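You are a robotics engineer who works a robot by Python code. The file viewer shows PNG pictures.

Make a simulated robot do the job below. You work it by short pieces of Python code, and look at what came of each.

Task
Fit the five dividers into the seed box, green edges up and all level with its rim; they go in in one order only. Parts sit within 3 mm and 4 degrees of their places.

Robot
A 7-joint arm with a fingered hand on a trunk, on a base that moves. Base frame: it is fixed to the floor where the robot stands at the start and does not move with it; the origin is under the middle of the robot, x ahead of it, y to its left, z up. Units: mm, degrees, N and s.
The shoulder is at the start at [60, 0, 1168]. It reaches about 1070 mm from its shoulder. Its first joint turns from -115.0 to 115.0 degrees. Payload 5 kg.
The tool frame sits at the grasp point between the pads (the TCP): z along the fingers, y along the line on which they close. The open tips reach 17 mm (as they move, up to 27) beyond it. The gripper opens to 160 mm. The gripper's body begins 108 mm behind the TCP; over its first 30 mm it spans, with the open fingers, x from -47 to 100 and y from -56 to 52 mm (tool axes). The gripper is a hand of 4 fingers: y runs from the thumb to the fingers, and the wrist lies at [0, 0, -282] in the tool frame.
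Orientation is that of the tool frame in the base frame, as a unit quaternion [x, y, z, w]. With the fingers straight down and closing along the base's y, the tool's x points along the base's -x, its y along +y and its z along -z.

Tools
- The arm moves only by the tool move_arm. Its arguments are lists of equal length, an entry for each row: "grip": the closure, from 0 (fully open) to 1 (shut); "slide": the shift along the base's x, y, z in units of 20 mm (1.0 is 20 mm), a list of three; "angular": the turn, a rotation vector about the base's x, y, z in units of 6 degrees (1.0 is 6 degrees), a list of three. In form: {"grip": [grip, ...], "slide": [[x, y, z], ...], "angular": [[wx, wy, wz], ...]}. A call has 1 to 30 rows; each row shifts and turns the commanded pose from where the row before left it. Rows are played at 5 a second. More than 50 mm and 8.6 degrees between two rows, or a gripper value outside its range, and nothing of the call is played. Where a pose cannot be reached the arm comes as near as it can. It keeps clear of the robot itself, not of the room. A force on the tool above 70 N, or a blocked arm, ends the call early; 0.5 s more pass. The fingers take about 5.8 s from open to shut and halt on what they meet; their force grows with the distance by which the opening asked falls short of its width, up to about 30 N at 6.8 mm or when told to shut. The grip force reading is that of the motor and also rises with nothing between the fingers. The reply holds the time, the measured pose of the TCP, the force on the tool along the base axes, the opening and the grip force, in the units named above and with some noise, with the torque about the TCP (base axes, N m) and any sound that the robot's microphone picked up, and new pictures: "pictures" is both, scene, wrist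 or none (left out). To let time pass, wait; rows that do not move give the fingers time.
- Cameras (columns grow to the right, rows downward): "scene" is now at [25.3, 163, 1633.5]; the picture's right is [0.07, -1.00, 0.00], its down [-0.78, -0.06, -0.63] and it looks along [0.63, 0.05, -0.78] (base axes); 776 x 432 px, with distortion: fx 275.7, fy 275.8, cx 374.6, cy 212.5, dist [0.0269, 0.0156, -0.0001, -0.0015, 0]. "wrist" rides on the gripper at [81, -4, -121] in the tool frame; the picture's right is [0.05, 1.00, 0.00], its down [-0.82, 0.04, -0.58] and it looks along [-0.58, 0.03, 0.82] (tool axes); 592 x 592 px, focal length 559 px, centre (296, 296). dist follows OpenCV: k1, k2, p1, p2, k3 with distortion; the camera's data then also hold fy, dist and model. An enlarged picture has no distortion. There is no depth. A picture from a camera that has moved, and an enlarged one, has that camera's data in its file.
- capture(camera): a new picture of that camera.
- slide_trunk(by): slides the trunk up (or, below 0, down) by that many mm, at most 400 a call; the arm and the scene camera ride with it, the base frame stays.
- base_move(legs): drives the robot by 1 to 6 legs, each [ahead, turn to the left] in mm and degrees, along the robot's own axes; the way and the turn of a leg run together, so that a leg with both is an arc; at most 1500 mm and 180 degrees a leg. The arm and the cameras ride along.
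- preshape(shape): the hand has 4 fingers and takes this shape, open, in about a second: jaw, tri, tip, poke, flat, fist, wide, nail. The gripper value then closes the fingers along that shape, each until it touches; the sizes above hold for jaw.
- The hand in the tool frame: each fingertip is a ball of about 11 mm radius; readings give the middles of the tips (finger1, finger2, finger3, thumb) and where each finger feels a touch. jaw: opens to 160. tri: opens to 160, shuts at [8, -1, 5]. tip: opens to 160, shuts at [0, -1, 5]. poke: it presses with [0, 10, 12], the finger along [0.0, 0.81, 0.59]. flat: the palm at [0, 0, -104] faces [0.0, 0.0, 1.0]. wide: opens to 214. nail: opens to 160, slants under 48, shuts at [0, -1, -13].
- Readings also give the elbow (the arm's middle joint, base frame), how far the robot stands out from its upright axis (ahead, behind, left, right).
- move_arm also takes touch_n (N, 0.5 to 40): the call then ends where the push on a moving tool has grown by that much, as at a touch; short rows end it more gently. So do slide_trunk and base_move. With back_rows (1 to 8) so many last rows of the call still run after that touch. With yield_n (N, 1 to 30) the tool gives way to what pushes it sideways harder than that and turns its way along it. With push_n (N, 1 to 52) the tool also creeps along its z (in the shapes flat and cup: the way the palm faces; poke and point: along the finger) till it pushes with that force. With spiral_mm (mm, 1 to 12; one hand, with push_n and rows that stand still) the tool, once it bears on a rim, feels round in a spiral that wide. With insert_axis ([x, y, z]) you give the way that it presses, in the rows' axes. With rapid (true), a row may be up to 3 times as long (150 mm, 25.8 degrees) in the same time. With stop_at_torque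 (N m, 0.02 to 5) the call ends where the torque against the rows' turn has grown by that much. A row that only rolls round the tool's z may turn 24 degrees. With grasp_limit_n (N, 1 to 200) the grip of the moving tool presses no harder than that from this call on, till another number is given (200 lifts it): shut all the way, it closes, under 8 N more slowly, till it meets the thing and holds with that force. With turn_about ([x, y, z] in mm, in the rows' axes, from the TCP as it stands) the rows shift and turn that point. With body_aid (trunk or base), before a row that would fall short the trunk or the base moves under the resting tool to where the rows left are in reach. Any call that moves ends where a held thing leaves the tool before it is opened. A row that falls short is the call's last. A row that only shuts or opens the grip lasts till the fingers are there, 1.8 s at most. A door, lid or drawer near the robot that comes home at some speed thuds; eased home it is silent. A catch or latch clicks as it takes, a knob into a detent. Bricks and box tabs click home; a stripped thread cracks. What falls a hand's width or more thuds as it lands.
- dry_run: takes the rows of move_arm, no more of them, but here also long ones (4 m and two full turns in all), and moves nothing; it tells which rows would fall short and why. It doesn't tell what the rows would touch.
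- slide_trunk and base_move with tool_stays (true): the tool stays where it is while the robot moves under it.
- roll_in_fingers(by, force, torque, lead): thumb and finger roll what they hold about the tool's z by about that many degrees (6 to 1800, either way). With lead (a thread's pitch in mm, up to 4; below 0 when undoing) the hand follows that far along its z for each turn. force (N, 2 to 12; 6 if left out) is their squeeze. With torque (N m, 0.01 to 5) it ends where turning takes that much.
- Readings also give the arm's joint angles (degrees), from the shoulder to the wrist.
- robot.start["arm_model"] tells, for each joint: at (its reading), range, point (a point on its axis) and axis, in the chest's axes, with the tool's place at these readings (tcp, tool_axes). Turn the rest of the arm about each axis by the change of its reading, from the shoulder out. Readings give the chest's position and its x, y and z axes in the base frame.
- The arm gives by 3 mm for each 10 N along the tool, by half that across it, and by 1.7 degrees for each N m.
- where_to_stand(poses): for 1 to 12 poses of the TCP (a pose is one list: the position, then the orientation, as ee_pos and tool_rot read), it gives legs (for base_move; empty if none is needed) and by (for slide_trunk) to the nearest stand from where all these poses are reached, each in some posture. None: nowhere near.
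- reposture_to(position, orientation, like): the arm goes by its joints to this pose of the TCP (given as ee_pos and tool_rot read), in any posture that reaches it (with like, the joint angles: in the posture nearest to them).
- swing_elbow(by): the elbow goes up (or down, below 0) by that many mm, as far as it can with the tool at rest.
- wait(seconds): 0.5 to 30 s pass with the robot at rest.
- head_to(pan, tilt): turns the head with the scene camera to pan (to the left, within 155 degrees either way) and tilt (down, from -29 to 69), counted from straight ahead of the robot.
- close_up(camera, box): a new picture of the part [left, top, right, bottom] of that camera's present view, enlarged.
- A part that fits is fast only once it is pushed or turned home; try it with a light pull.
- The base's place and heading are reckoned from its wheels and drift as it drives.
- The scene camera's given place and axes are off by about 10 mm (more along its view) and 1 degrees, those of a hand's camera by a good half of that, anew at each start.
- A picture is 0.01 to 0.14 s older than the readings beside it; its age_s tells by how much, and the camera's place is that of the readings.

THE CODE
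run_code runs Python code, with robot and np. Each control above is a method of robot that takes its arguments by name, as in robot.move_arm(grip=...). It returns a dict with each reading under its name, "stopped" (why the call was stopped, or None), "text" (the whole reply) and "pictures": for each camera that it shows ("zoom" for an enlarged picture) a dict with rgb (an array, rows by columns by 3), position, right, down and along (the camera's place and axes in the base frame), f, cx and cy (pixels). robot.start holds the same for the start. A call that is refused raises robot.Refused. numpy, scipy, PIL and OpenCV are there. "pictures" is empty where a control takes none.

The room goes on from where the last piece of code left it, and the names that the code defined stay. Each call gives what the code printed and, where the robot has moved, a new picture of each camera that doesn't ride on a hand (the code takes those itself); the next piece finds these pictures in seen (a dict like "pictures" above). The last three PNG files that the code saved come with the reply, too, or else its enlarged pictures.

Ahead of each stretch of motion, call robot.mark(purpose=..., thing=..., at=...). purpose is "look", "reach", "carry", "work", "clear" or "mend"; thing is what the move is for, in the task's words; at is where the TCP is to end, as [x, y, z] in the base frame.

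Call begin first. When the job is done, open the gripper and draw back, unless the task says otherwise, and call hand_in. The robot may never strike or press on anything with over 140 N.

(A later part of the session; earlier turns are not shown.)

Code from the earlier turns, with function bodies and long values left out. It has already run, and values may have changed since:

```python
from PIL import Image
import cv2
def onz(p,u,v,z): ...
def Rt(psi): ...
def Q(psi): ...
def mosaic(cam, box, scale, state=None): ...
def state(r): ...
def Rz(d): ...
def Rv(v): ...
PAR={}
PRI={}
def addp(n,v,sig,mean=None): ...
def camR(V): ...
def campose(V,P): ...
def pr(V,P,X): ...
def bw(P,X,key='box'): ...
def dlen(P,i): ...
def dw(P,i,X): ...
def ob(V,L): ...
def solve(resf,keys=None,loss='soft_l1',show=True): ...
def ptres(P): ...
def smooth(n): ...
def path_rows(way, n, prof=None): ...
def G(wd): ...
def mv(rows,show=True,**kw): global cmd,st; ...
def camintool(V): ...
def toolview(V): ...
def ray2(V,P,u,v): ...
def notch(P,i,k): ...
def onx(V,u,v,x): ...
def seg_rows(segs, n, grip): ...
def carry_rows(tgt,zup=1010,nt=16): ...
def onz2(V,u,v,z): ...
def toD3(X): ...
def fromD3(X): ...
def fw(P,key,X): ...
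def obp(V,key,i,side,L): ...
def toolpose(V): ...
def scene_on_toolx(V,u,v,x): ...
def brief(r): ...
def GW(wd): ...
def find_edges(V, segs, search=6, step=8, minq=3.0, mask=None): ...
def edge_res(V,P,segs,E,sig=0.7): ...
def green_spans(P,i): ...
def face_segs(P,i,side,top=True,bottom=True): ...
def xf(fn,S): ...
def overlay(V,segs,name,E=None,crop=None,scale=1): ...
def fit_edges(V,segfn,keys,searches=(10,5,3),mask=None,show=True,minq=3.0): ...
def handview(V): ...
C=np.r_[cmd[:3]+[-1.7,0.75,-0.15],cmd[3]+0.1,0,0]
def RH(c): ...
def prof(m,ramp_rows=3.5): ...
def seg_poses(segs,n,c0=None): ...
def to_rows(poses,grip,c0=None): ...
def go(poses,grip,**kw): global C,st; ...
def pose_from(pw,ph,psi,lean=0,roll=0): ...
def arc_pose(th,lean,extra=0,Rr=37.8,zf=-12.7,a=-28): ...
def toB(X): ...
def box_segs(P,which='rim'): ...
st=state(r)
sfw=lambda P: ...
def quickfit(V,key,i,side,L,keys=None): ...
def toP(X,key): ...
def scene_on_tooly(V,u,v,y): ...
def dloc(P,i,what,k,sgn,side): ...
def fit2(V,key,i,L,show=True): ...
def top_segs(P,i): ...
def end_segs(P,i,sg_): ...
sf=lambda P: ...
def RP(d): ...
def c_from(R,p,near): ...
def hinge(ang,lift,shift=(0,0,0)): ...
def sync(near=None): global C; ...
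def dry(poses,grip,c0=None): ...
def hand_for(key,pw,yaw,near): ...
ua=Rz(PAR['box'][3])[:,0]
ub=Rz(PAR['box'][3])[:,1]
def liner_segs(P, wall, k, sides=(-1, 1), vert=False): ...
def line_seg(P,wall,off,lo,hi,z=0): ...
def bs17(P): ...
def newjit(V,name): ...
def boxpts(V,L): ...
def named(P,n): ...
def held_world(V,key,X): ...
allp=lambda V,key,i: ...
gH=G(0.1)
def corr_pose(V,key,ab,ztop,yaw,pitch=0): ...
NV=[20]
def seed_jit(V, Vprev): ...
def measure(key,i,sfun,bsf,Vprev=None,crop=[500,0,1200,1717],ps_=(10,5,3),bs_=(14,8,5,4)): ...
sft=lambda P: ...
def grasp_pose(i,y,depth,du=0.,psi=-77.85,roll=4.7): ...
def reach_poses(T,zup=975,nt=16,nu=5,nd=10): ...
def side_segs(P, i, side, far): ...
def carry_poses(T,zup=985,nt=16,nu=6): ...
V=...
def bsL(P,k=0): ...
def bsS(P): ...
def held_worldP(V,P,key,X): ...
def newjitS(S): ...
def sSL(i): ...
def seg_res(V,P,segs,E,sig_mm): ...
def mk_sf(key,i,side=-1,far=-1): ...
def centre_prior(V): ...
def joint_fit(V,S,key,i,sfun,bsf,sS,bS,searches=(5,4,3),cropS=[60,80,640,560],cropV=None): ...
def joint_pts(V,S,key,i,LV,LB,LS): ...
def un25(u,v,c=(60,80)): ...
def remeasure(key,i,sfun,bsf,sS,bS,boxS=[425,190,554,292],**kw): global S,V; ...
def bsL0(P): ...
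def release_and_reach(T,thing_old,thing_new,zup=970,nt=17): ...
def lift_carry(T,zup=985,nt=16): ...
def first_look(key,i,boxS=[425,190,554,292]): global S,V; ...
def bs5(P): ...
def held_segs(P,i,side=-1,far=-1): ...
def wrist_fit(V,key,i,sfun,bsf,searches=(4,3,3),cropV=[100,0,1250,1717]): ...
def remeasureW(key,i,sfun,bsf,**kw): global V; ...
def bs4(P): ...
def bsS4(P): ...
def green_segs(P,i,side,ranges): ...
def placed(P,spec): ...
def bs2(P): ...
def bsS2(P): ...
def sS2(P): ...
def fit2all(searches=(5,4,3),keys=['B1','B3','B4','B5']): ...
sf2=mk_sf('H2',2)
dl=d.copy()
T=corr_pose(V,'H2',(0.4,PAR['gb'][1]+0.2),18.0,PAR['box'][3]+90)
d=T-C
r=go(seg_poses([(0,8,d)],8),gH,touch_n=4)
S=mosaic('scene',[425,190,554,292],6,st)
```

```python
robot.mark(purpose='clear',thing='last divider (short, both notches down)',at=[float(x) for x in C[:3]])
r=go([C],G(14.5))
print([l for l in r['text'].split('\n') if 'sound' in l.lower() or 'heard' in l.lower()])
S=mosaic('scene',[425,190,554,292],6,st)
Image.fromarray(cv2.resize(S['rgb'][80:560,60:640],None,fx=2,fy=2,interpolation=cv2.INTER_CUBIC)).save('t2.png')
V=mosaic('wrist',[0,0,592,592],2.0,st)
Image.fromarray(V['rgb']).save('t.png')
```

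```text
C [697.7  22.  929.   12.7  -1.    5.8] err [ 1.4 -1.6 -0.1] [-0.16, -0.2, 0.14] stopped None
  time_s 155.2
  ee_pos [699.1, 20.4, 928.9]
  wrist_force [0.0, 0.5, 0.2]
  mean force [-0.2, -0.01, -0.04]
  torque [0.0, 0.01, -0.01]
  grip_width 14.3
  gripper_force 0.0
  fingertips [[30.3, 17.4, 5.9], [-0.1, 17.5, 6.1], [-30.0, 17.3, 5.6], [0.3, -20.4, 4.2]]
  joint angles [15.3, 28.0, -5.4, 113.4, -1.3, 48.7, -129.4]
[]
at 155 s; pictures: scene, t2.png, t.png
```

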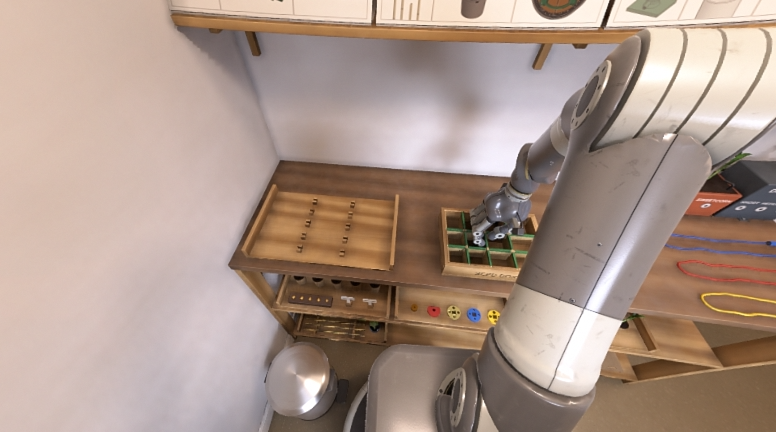

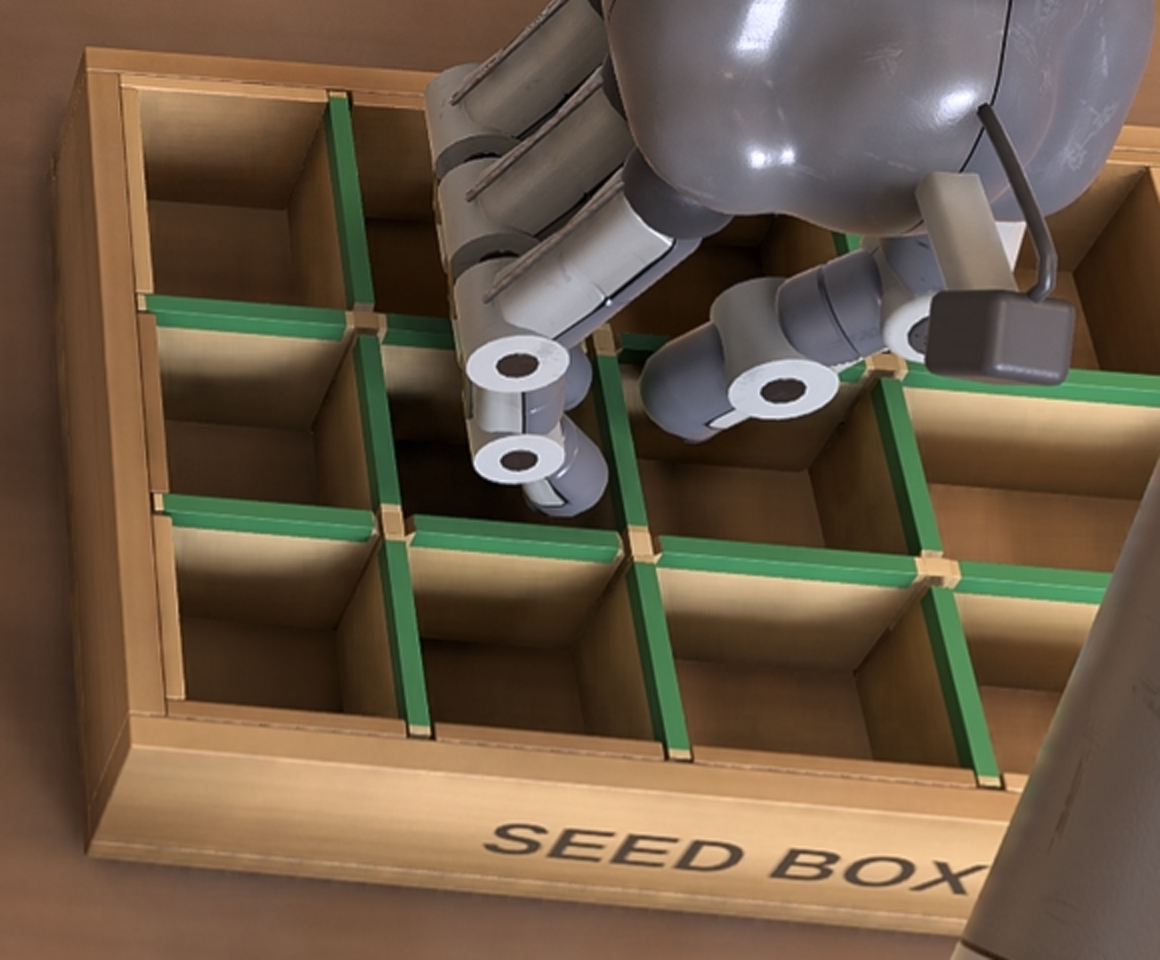

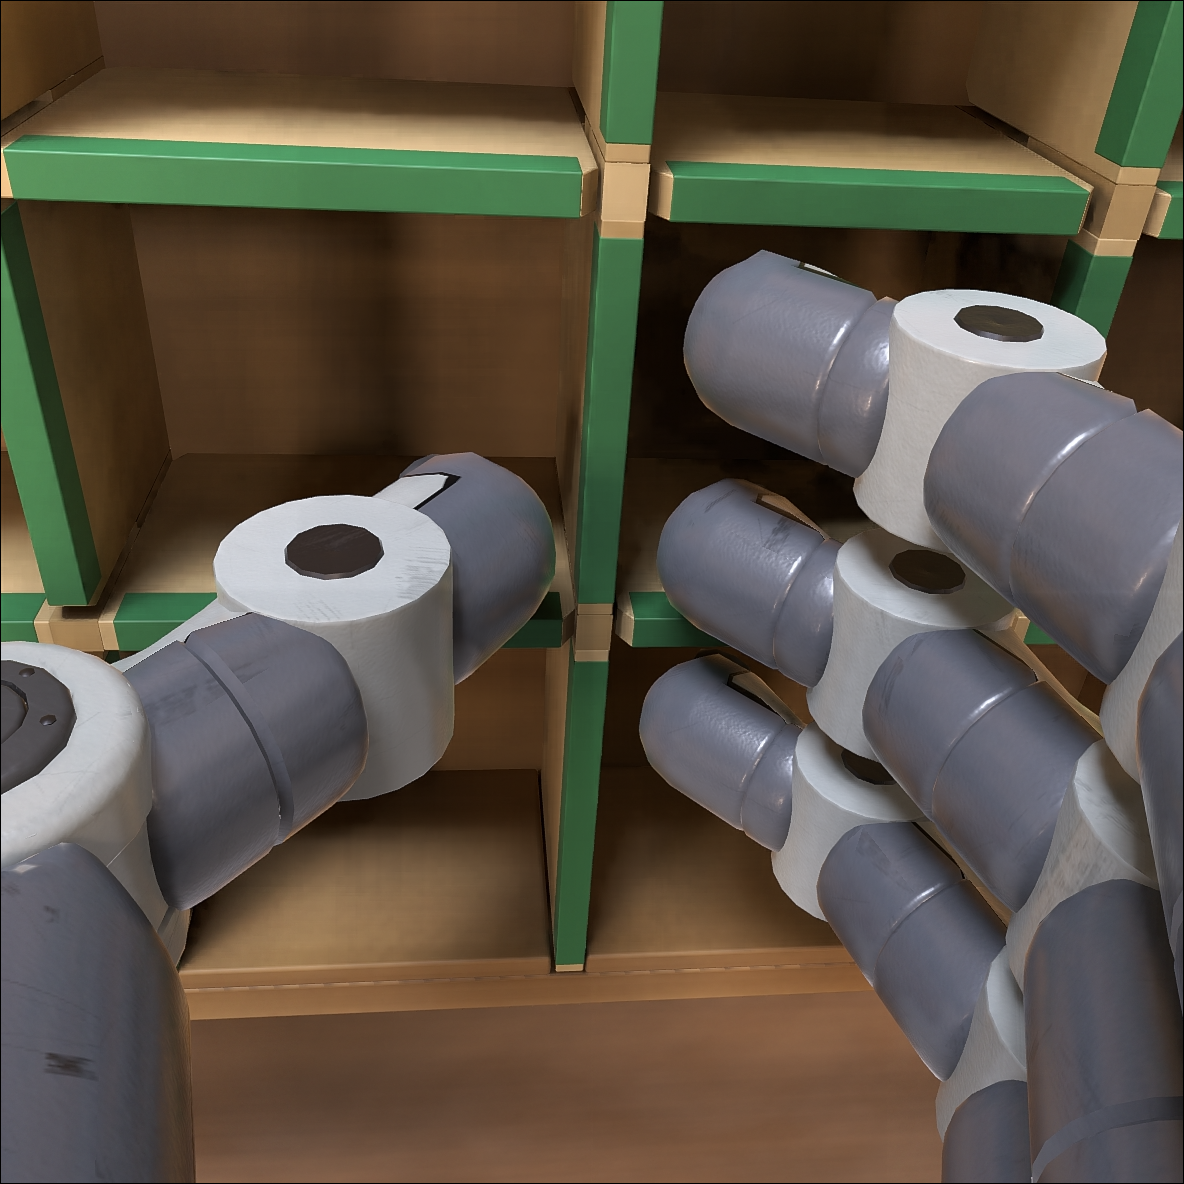

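```python
side=-170*np.array(ub)[:3]-35*np.array(ua)[:3]
P_=seg_poses([(0,8,[0,0,115,0,0,0]),(3,14,[side[0],side[1],0,-15,-C[4],-C[5]])],14)
gr=[G(14.5)]*3+[0.0]*11
print(np.round(P_,1))
ok=dry(P_,gr);print(ok)
if ok:
    robot.mark(purpose='clear',thing='seed box with its five dividers',at=[float(x) for x in P_[-1,:3]])
    r=go(P_,gr)
    S=mosaic('scene',[432,190,561,292],6,st)
    Image.fromarray(cv2.resize(S['rgb'],None,fx=2,fy=2,interpolation=cv2.INTER_CUBIC)).save('t2.png')
```

```text
[[ 697.7   22.   931.5   12.7   -1.     5.8]
 [ 697.7   22.   943.    12.7   -1.     5.8]
 [ 697.7   22.   963.1   12.7   -1.     5.8]
 [ 697.8   19.7  986.5   12.5   -1.     5.8]
 [ 698.     8.9 1010.    11.5   -1.     5.4]
 [ 698.3   -9.9 1030.     9.9   -0.8    4.8]
 [ 698.6  -31.9 1041.6    8.    -0.7    4. ]
 [ 699.   -53.8 1044.     6.1   -0.6    3.3]
 [ 699.4  -75.8 1044.     4.2   -0.5    2.5]
 [ 699.7  -97.7 1044.     2.3   -0.3    1.8]
 [ 700.1 -119.7 1044.     0.4   -0.2    1.1]
 [ 700.4 -138.5 1044.    -1.2   -0.1    0.4]
 [ 700.6 -149.3 1044.    -2.1   -0.     0.1]
 [ 700.6 -151.6 1044.    -2.3    0.    -0. ]]
max step 27.5 2.0
every row is in reach
True
C [ 700.6 -151.6 1044.    -2.3    0.    -0. ] err [ 1.3 -1.6 -1. ] [-0.12, -0.11, 0.28] stopped None
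  time_s 158.3
  ee_pos [701.9, -153.2, 1043.0]
  wrist_force [0.2, 0.0, -0.1]
  torque [-0.01, 0.01, -0.01]
  grip_width 160.0
  gripper_force 0.1
  fingertips [[29.7, 91.1, 7.2], [0.2, 91.4, 6.5], [-30.5, 91.2, 6.8], [-0.2, -93.3, 4.4]]
  joint angles [24.9, 20.9, -13.8, 104.3, -11.7, 64.7, -131.8]
at 158 s; pictures: scene, t2.png
```

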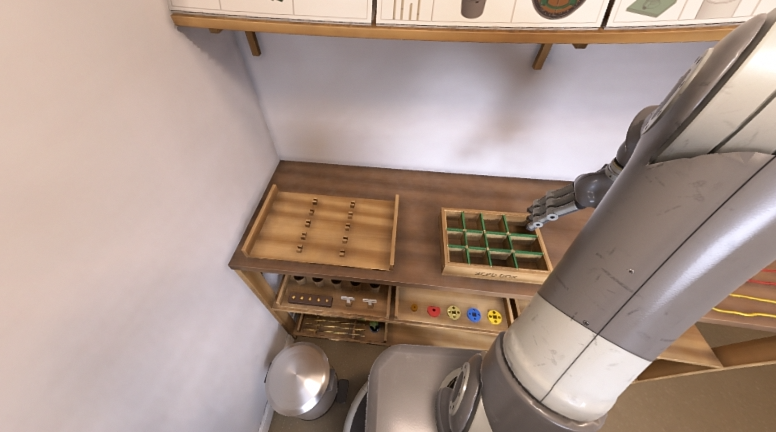

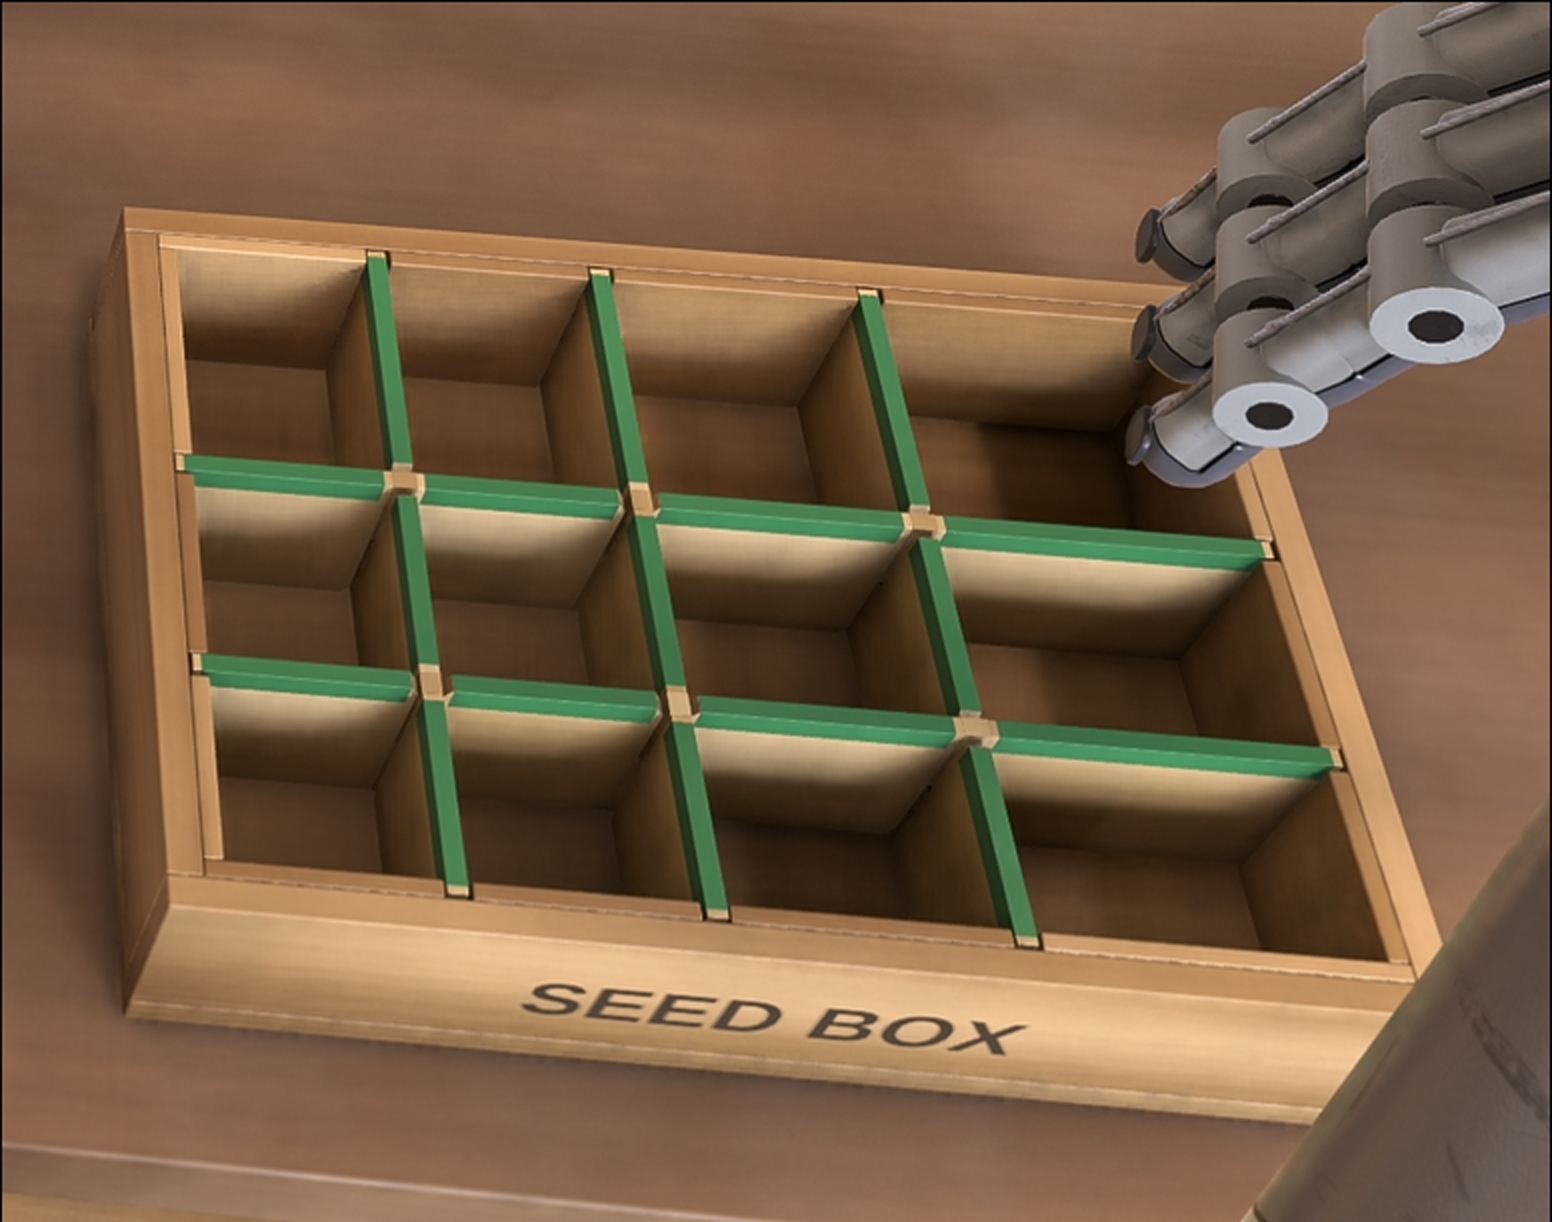

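```python
nom={'B2':PAR['B2'].copy()}
for k in ['B1','B3','B4','B5']: nom[k]=PRI[k][0].copy()
for k in nom: PRI[k]=(nom[k],np.array([.8,.8,5,.4,2,2]))
lastjs=[k for k in PAR if k.startswith('js')][-1]
newjitS(S);PAR[S['jit']]=PAR[lastjs].copy()
newjit(V,'j%d'%NV[0]);NV[0]+=1;centre_prior(V)
def fS(P):
    S_=line_seg(P,'N','o',-130,148)+line_seg(P,'F','o',-120,148)+line_seg(P,'L','o',-108,108)+line_seg(P,'R','o',-85,45)+line_seg(P,'L','i',-98,-45)+line_seg(P,'L','i',-35,17)+line_seg(P,'L','i',28,98)+line_seg(P,'F','i',-120,138)+line_seg(P,'N','i',-130,138)
    return np.vstack([xf(lambda X:bw(P,X),np.array(S_)),placed(P,[(1,-1,[(-145,145)]),(4,-1,[(-145,145)]),(3,1,[(-105,105)]),(5,-1,[(-105,105)]),(2,1,[(-105,105)])])])
def fV(P):
    S_=line_seg(P,'F','o',-40,13)+line_seg(P,'F','o',28,65)+line_seg(P,'F','i',-40,13)+line_seg(P,'F','i',28,62)+line_seg(P,'F','l',-40,13)+line_seg(P,'F','l',28,60)
    return np.vstack([xf(lambda X:bw(P,X),np.array(S_)),placed(P,[(1,-1,[(-48,78)]),(4,-1,[(-46,-32),(24,30)]),(3,1,[(-20,33)]),(5,1,[(-60,-28)]),(2,-1,[(-100,60)])])])
for s_ in (16,10,6):
    E=find_edges(V,fV(PAR),s_);solve(lambda P:seg_res(V,P,fV(P),E,.5),[V['jit']],loss=None,show=False)
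items=[(V,fV,.2),(S,fS,.3)]
for s_ in (5,4,3):
    Es=[find_edges(v,f(PAR),s_ if v is V else 3,step=8 if v is V else 3) for v,f,_ in items]
    solve(lambda P:np.concatenate([seg_res(v,P,f(P),E,sg_) for (v,f,sg_),E in zip(items,Es)]),['B1','B2','B3','B4','B5',V['jit'],S['jit']],loss=None,show=s_==3)
for i in range(1,6):
    L=dlen(PAR,i);print(i,np.round(toB(fw(PAR,'B%d'%i,[[0,L,0],[0,-L,0]])),2).tolist(),'lean',round(float(PAR['B%d'%i][4]),2))
overlay(V,fV(PAR),'t.png',Es[0]);overlay(S,fS(PAR),'t2.png',None,scale=2)
```

```text
B1 [656.75, -9.94, 919.82, 12.89, 1.89, 0.26] +- [0.29, 0.15, 0.35, 0.1, 1.14, 0.13]
B2 [691.05, 18.35, 919.65, 102.87, 0.9, -0.01] +- [0.3, 0.16, 0.35, 0.08, 0.89, 0.12]
B3 [706.92, -51.68, 919.72, 102.87, -1.68, -0.16] +- [0.63, 0.31, 0.81, 0.13, 1.33, 0.2]
B4 [716.96, 4.32, 919.57, 11.89, 1.49, -1.1] +- [0.42, 0.24, 0.53, 0.24, 1.58, 0.32]
B5 [677.58, 77.2, 920.33, -77.28, -4.88, -0.13] +- [0.31, 0.17, 0.38, 0.13, 1.51, 0.15]
j47 [-1.97, -1.1, -0.85, 0.04, -0.02, 0.02] +- [0.29, 0.33, 0.41, 0.09, 0.09, 0.08]
js46 [-0.75, 0.13, -0.21, 0.03, 0.05, -0.05] +- [0.47, 0.5, 0.52, 0.03, 0.03, 0.04]
1 [[-40.57, 139.37, 1.14], [-39.02, -139.26, -0.13]] lean 1.89
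2 [[-99.43, 19.69, 0.31], [99.11, 20.71, 0.35]] lean 0.9
3 [[-99.19, -52.12, 0.13], [99.35, -51.09, 0.67]] lean -1.68
4 [[23.75, 140.15, -2.43], [20.4, -138.42, 2.93]] lean 1.49
5 [[98.77, 80.82, 0.79], [-99.77, 80.32, 1.24]] lean -4.88
at 158 s; pictures: t.png, t2.png
```

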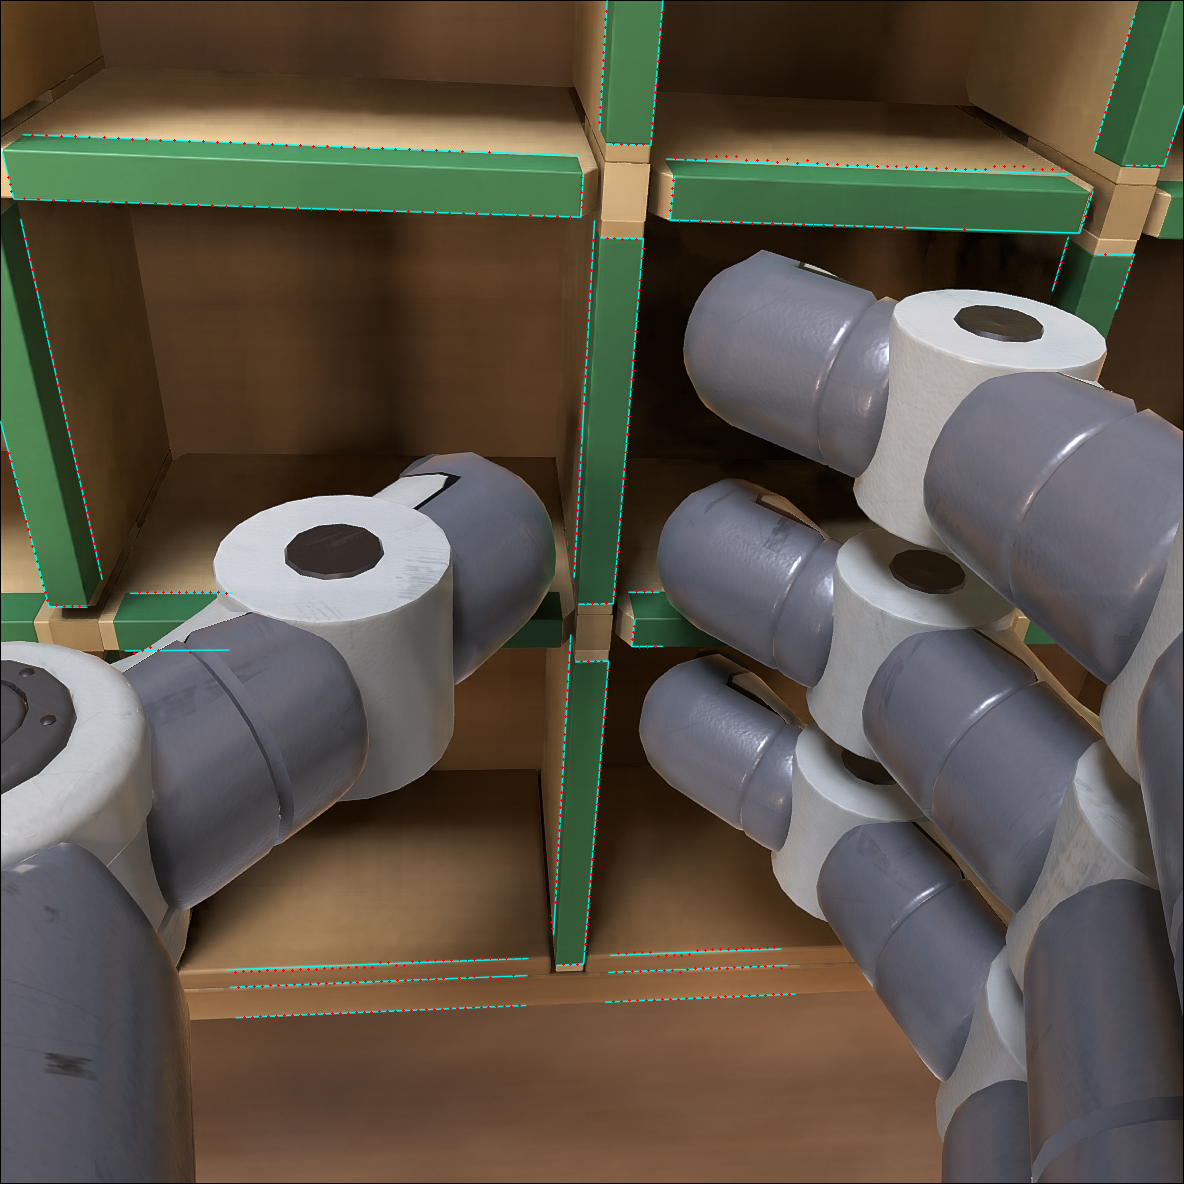

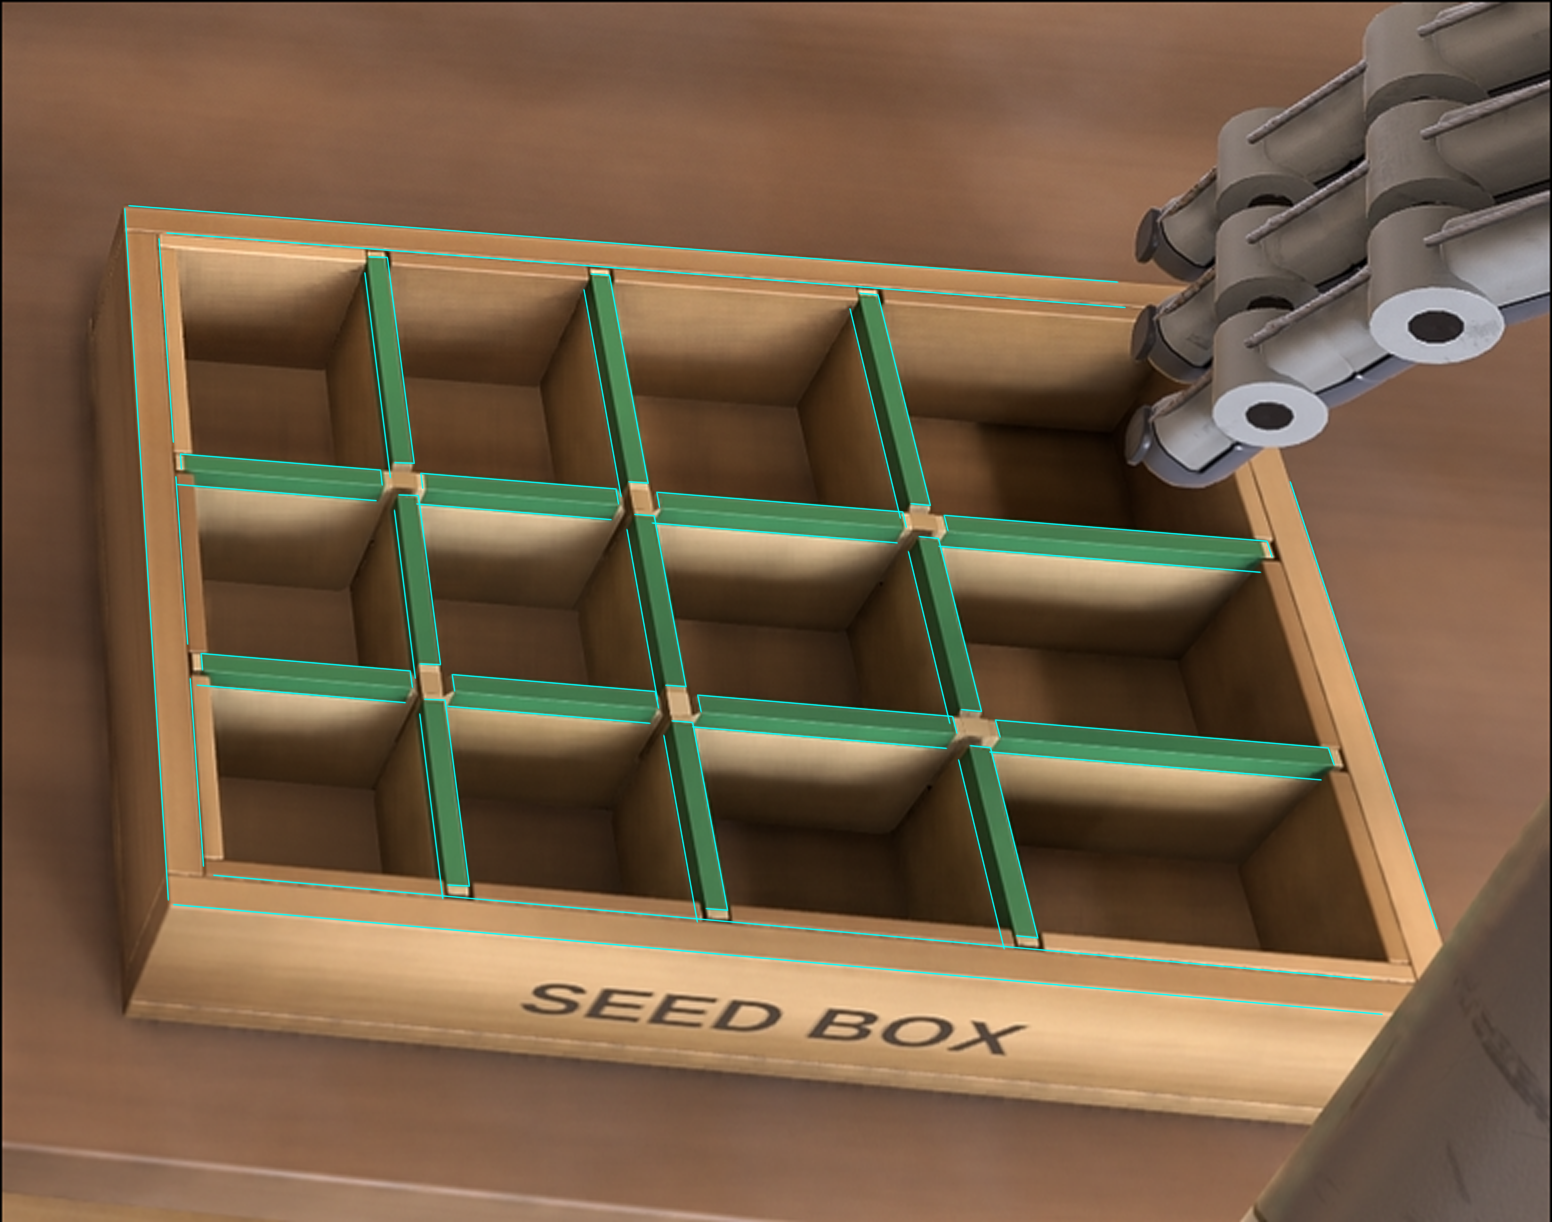

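```python
V3=mosaic('wrist',[0,0,592,592],2.9,st);newjit(V3,'j%d'%NV[0]);NV[0]+=1;centre_prior(V3)
for k in nom:
    PRI[k]=(nom[k],np.array([.5,.5,5,.1,1.0,2]));PAR[k]=nom[k].copy()
def f3(P):
    S_=line_seg(P,'R','o',-100,100)+line_seg(P,'R','i',-95,-46)+line_seg(P,'R','i',-34,16)+line_seg(P,'R','i',28,95)+line_seg(P,'F','o',-145,-100)+line_seg(P,'F','i',-135,-100)
    return np.vstack([xf(lambda X:bw(P,X),np.array(S_)),placed(P,[(1,-1,[(-145,-20)]),(4,-1,[(-145,-20)]),(3,-1,[(-40,90)])])])
for s_ in (16,10,6):
    E=find_edges(V3,f3(PAR),s_);solve(lambda P:seg_res(V3,P,f3(P),E,.5),[V3['jit']],loss=None,show=False)
    E=find_edges(V,fV(PAR),s_);solve(lambda P:seg_res(V,P,fV(P),E,.5),[V['jit']],loss=None,show=False)
items=[(V,fV,.2),(S,fS,.3),(V3,f3,.2)]
for s_ in (7,5,4):
    Es=[find_edges(v,f(PAR),s_ if v is not S else 3,step=8 if v is not S else 3) for v,f,_ in items]
    solve(lambda P:np.concatenate([seg_res(v,P,f(P),E,sg_) for (v,f,sg_),E in zip(items,Es)]),['B1','B2','B3','B4','B5',V['jit'],S['jit'],V3['jit']],loss=None,show=False)
for i in range(1,6):
    L=dlen(PAR,i);print(i,np.round(toB(fw(PAR,'B%d'%i,[[0,L,0],[0,-L,0]])),2).tolist(),'lean',round(float(PAR['B%d'%i][4]),2))
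Image.fromarray(V3['rgb']).save('t2.png');overlay(V3,f3(PAR),'t.png',Es[2])
```

```text
1 [[-39.98, 139.54, 0.79], [-39.59, -139.1, 0.58]] lean 0.83
2 [[-99.45, 19.93, 0.35], [99.09, 20.55, 0.82]] lean 0.55
3 [[-99.25, -51.62, 0.5], [99.29, -51.36, 0.5]] lean 0.08
4 [[22.08, 140.11, 0.17], [21.79, -138.53, 0.83]] lean 0.81
5 [[99.09, 80.57, 0.75], [-99.44, 80.45, 1.12]] lean -1.47
at 158 s; pictures: t2.png, t.png
```

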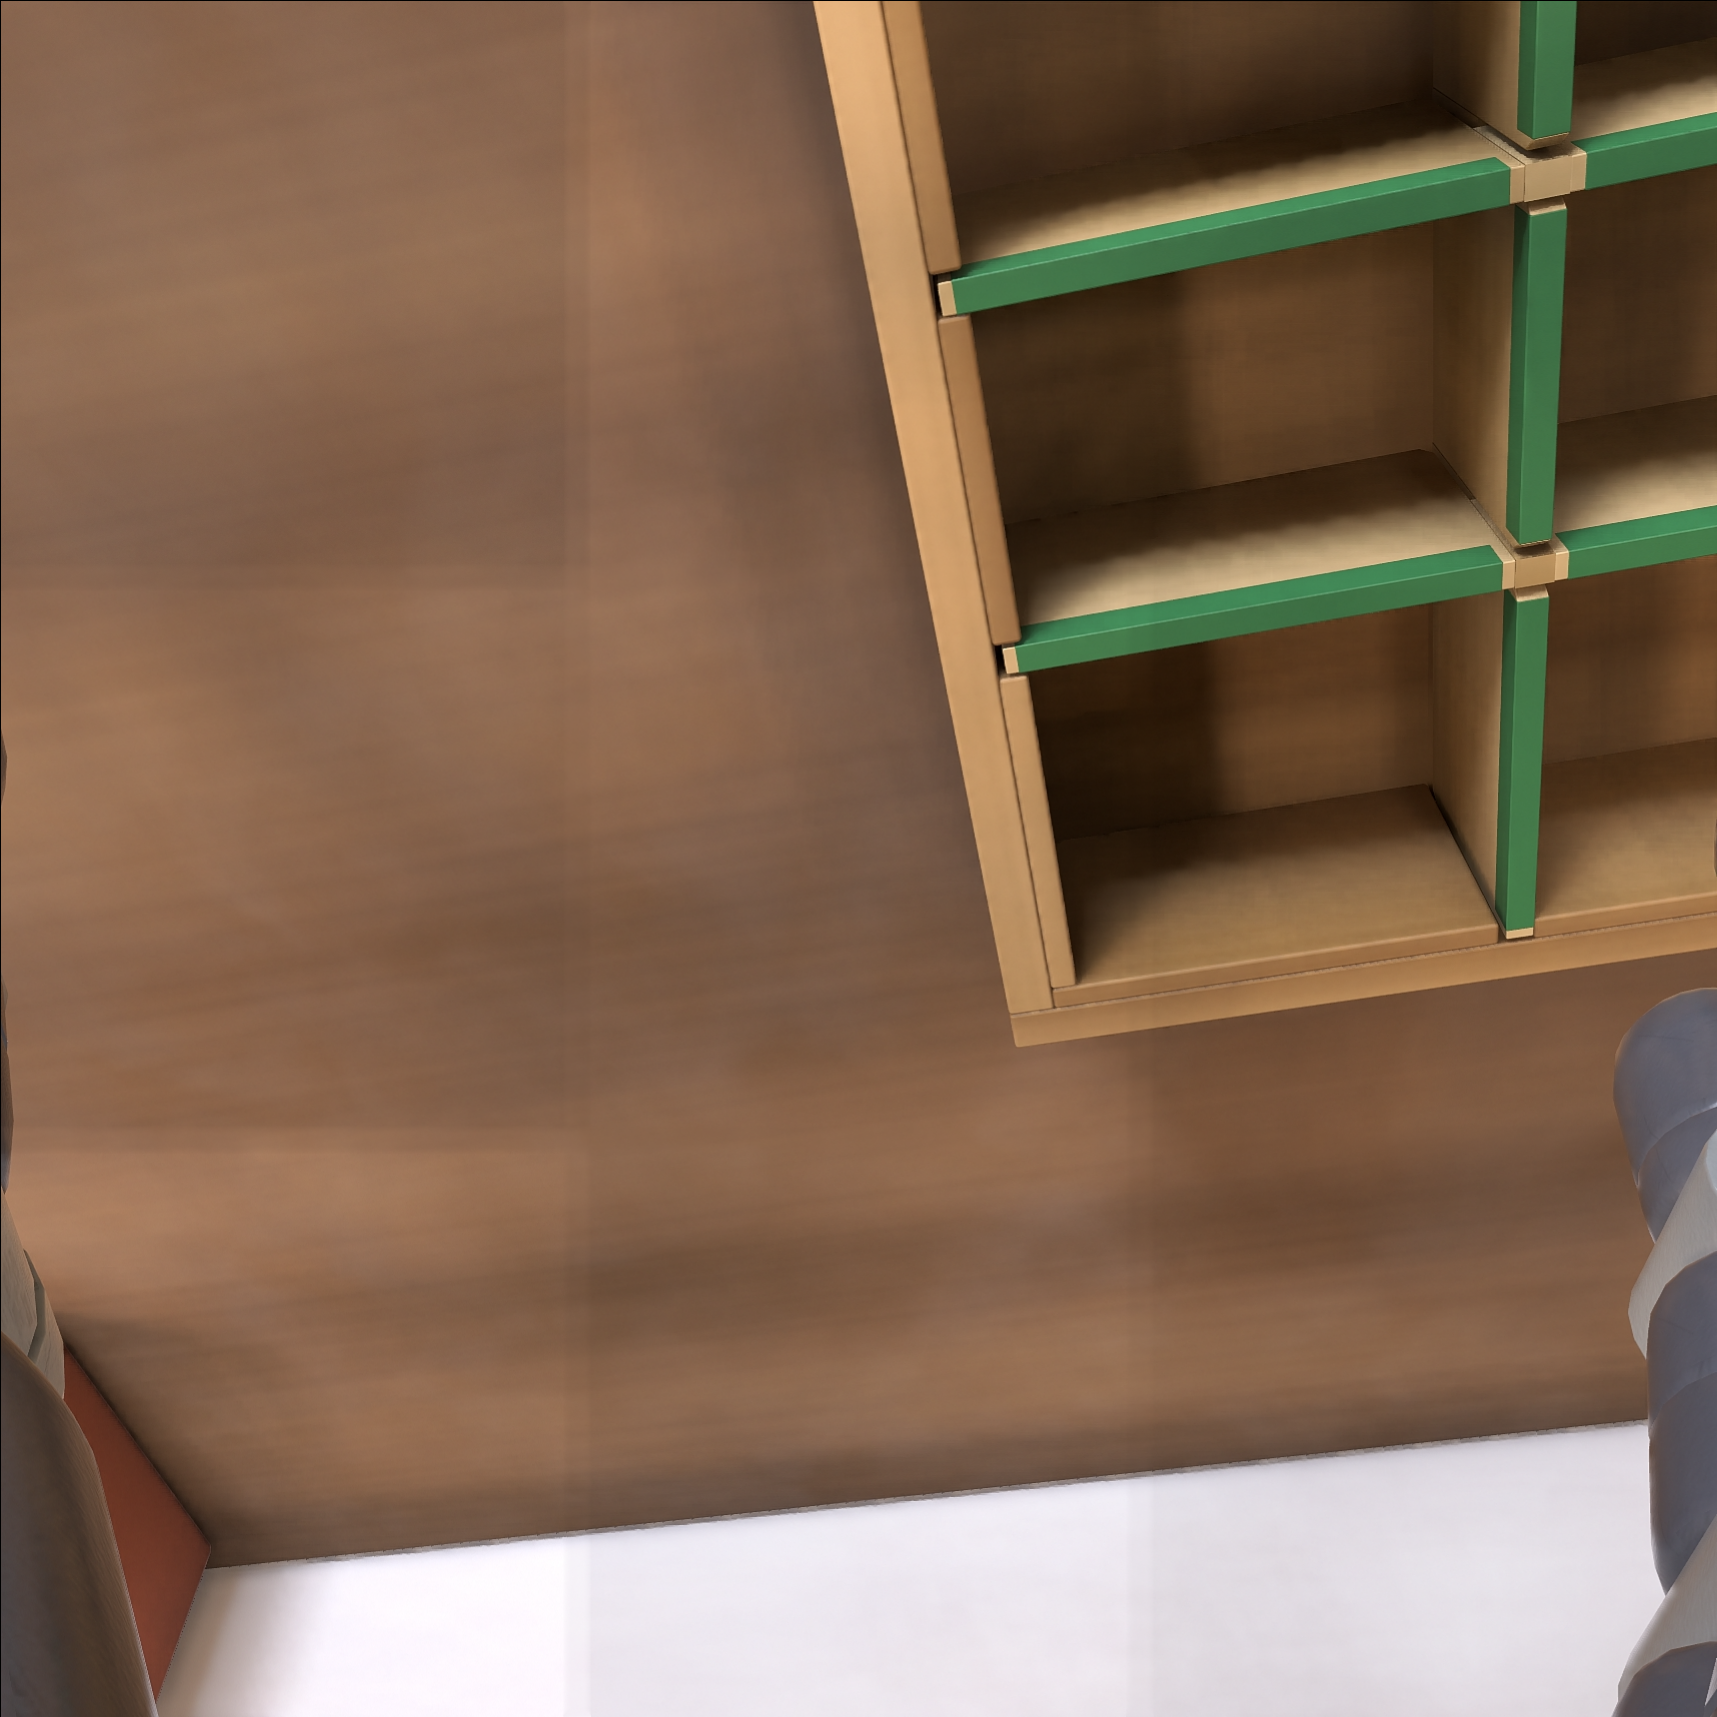

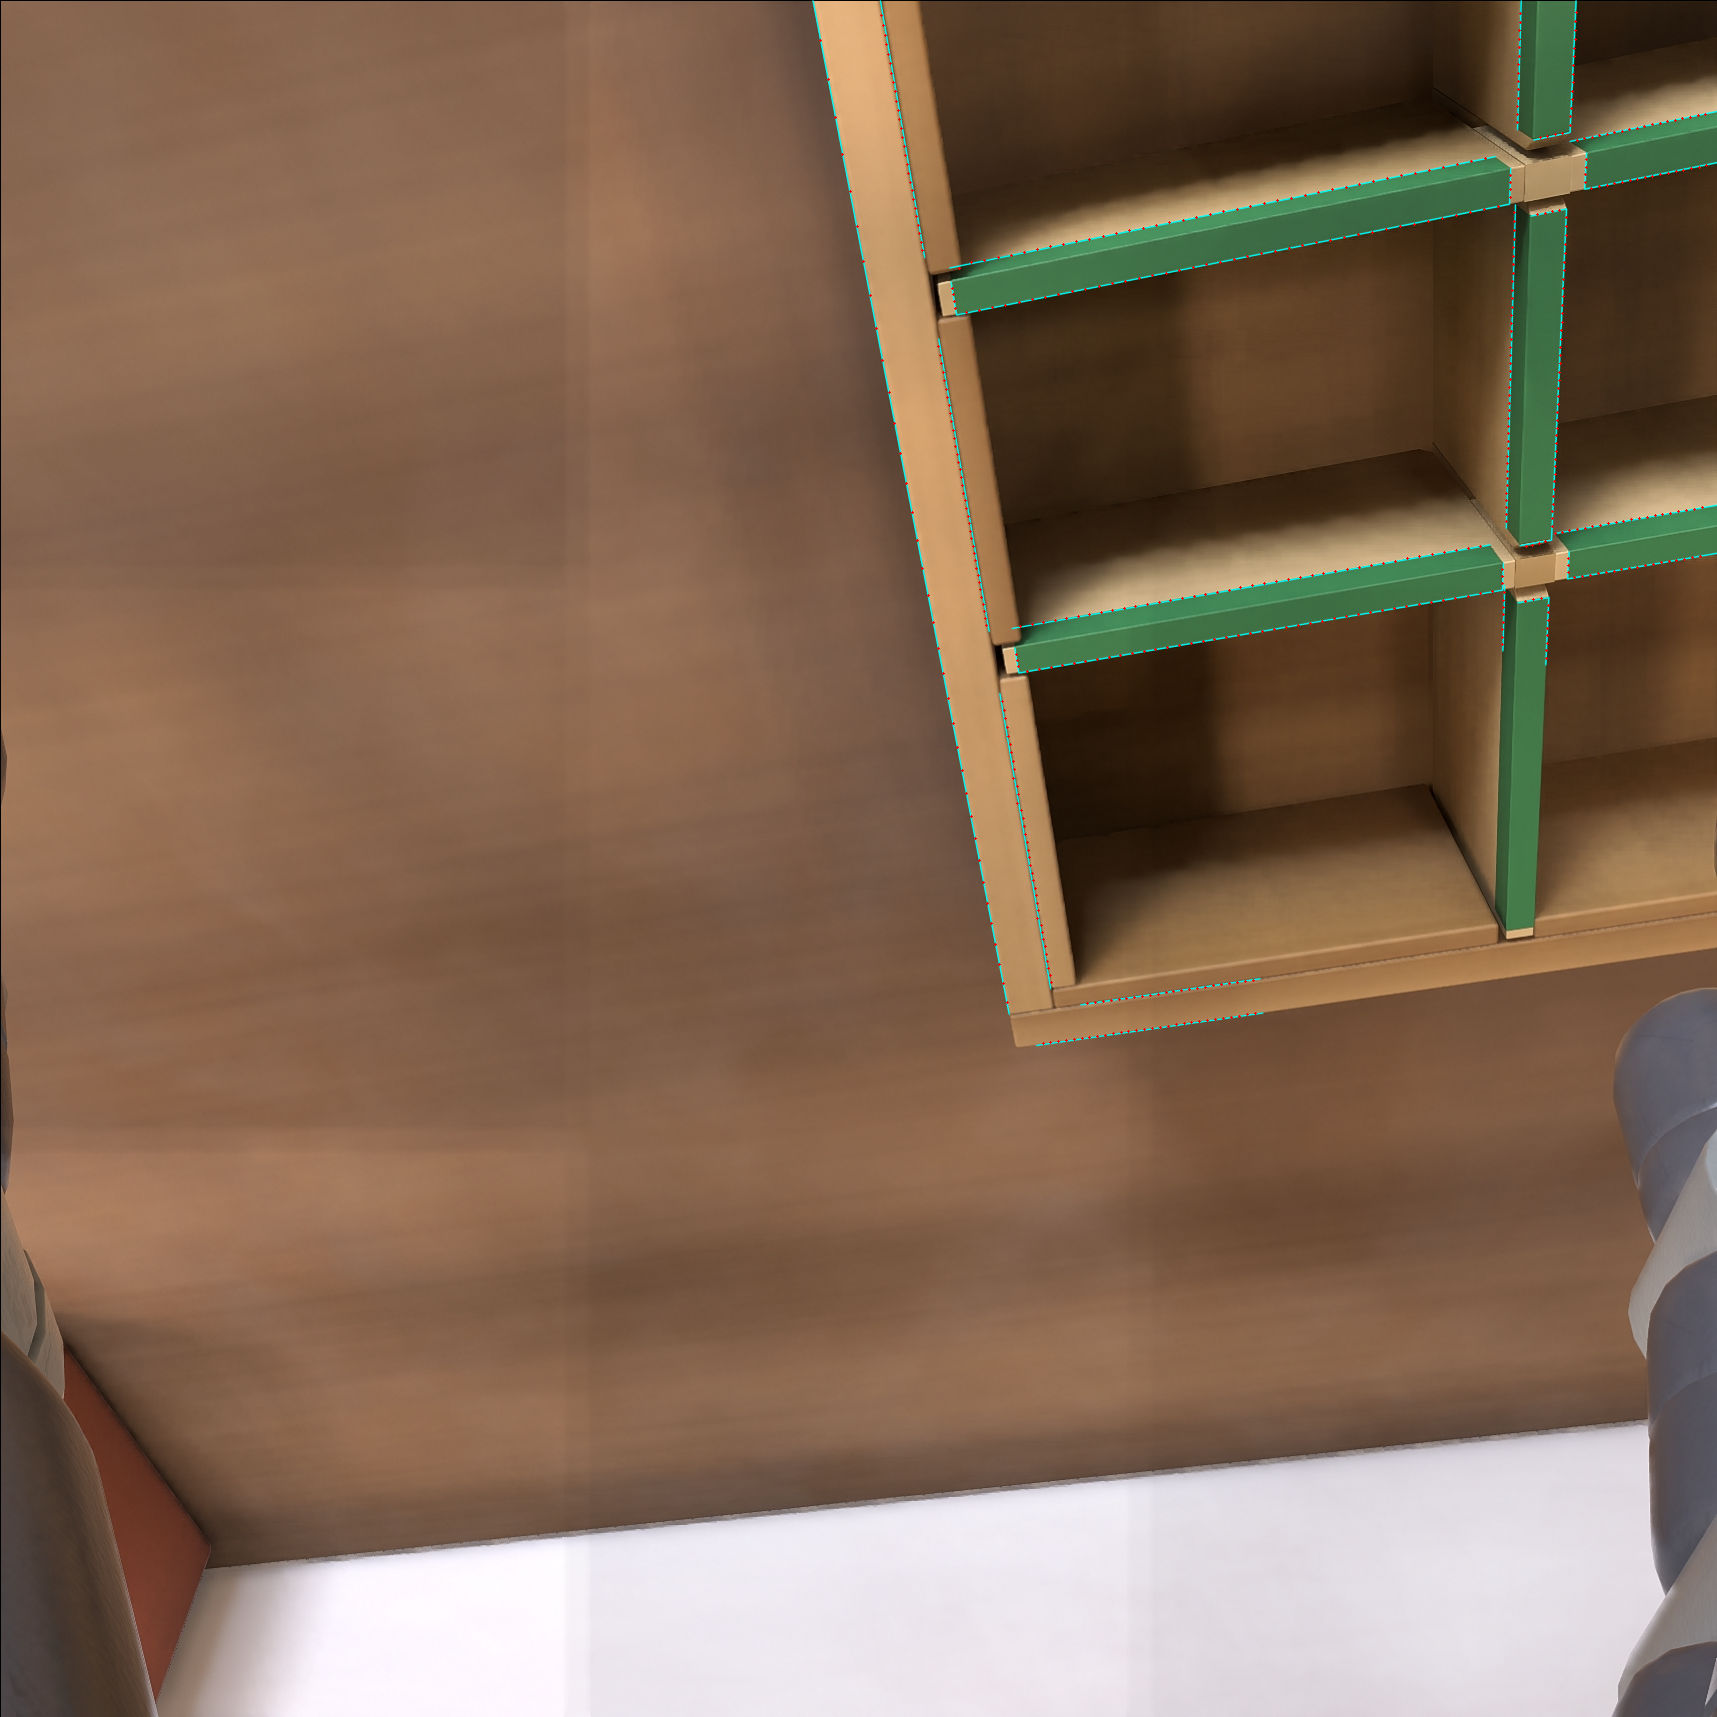

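Request:
hand_in()

```text
Handed in.
```

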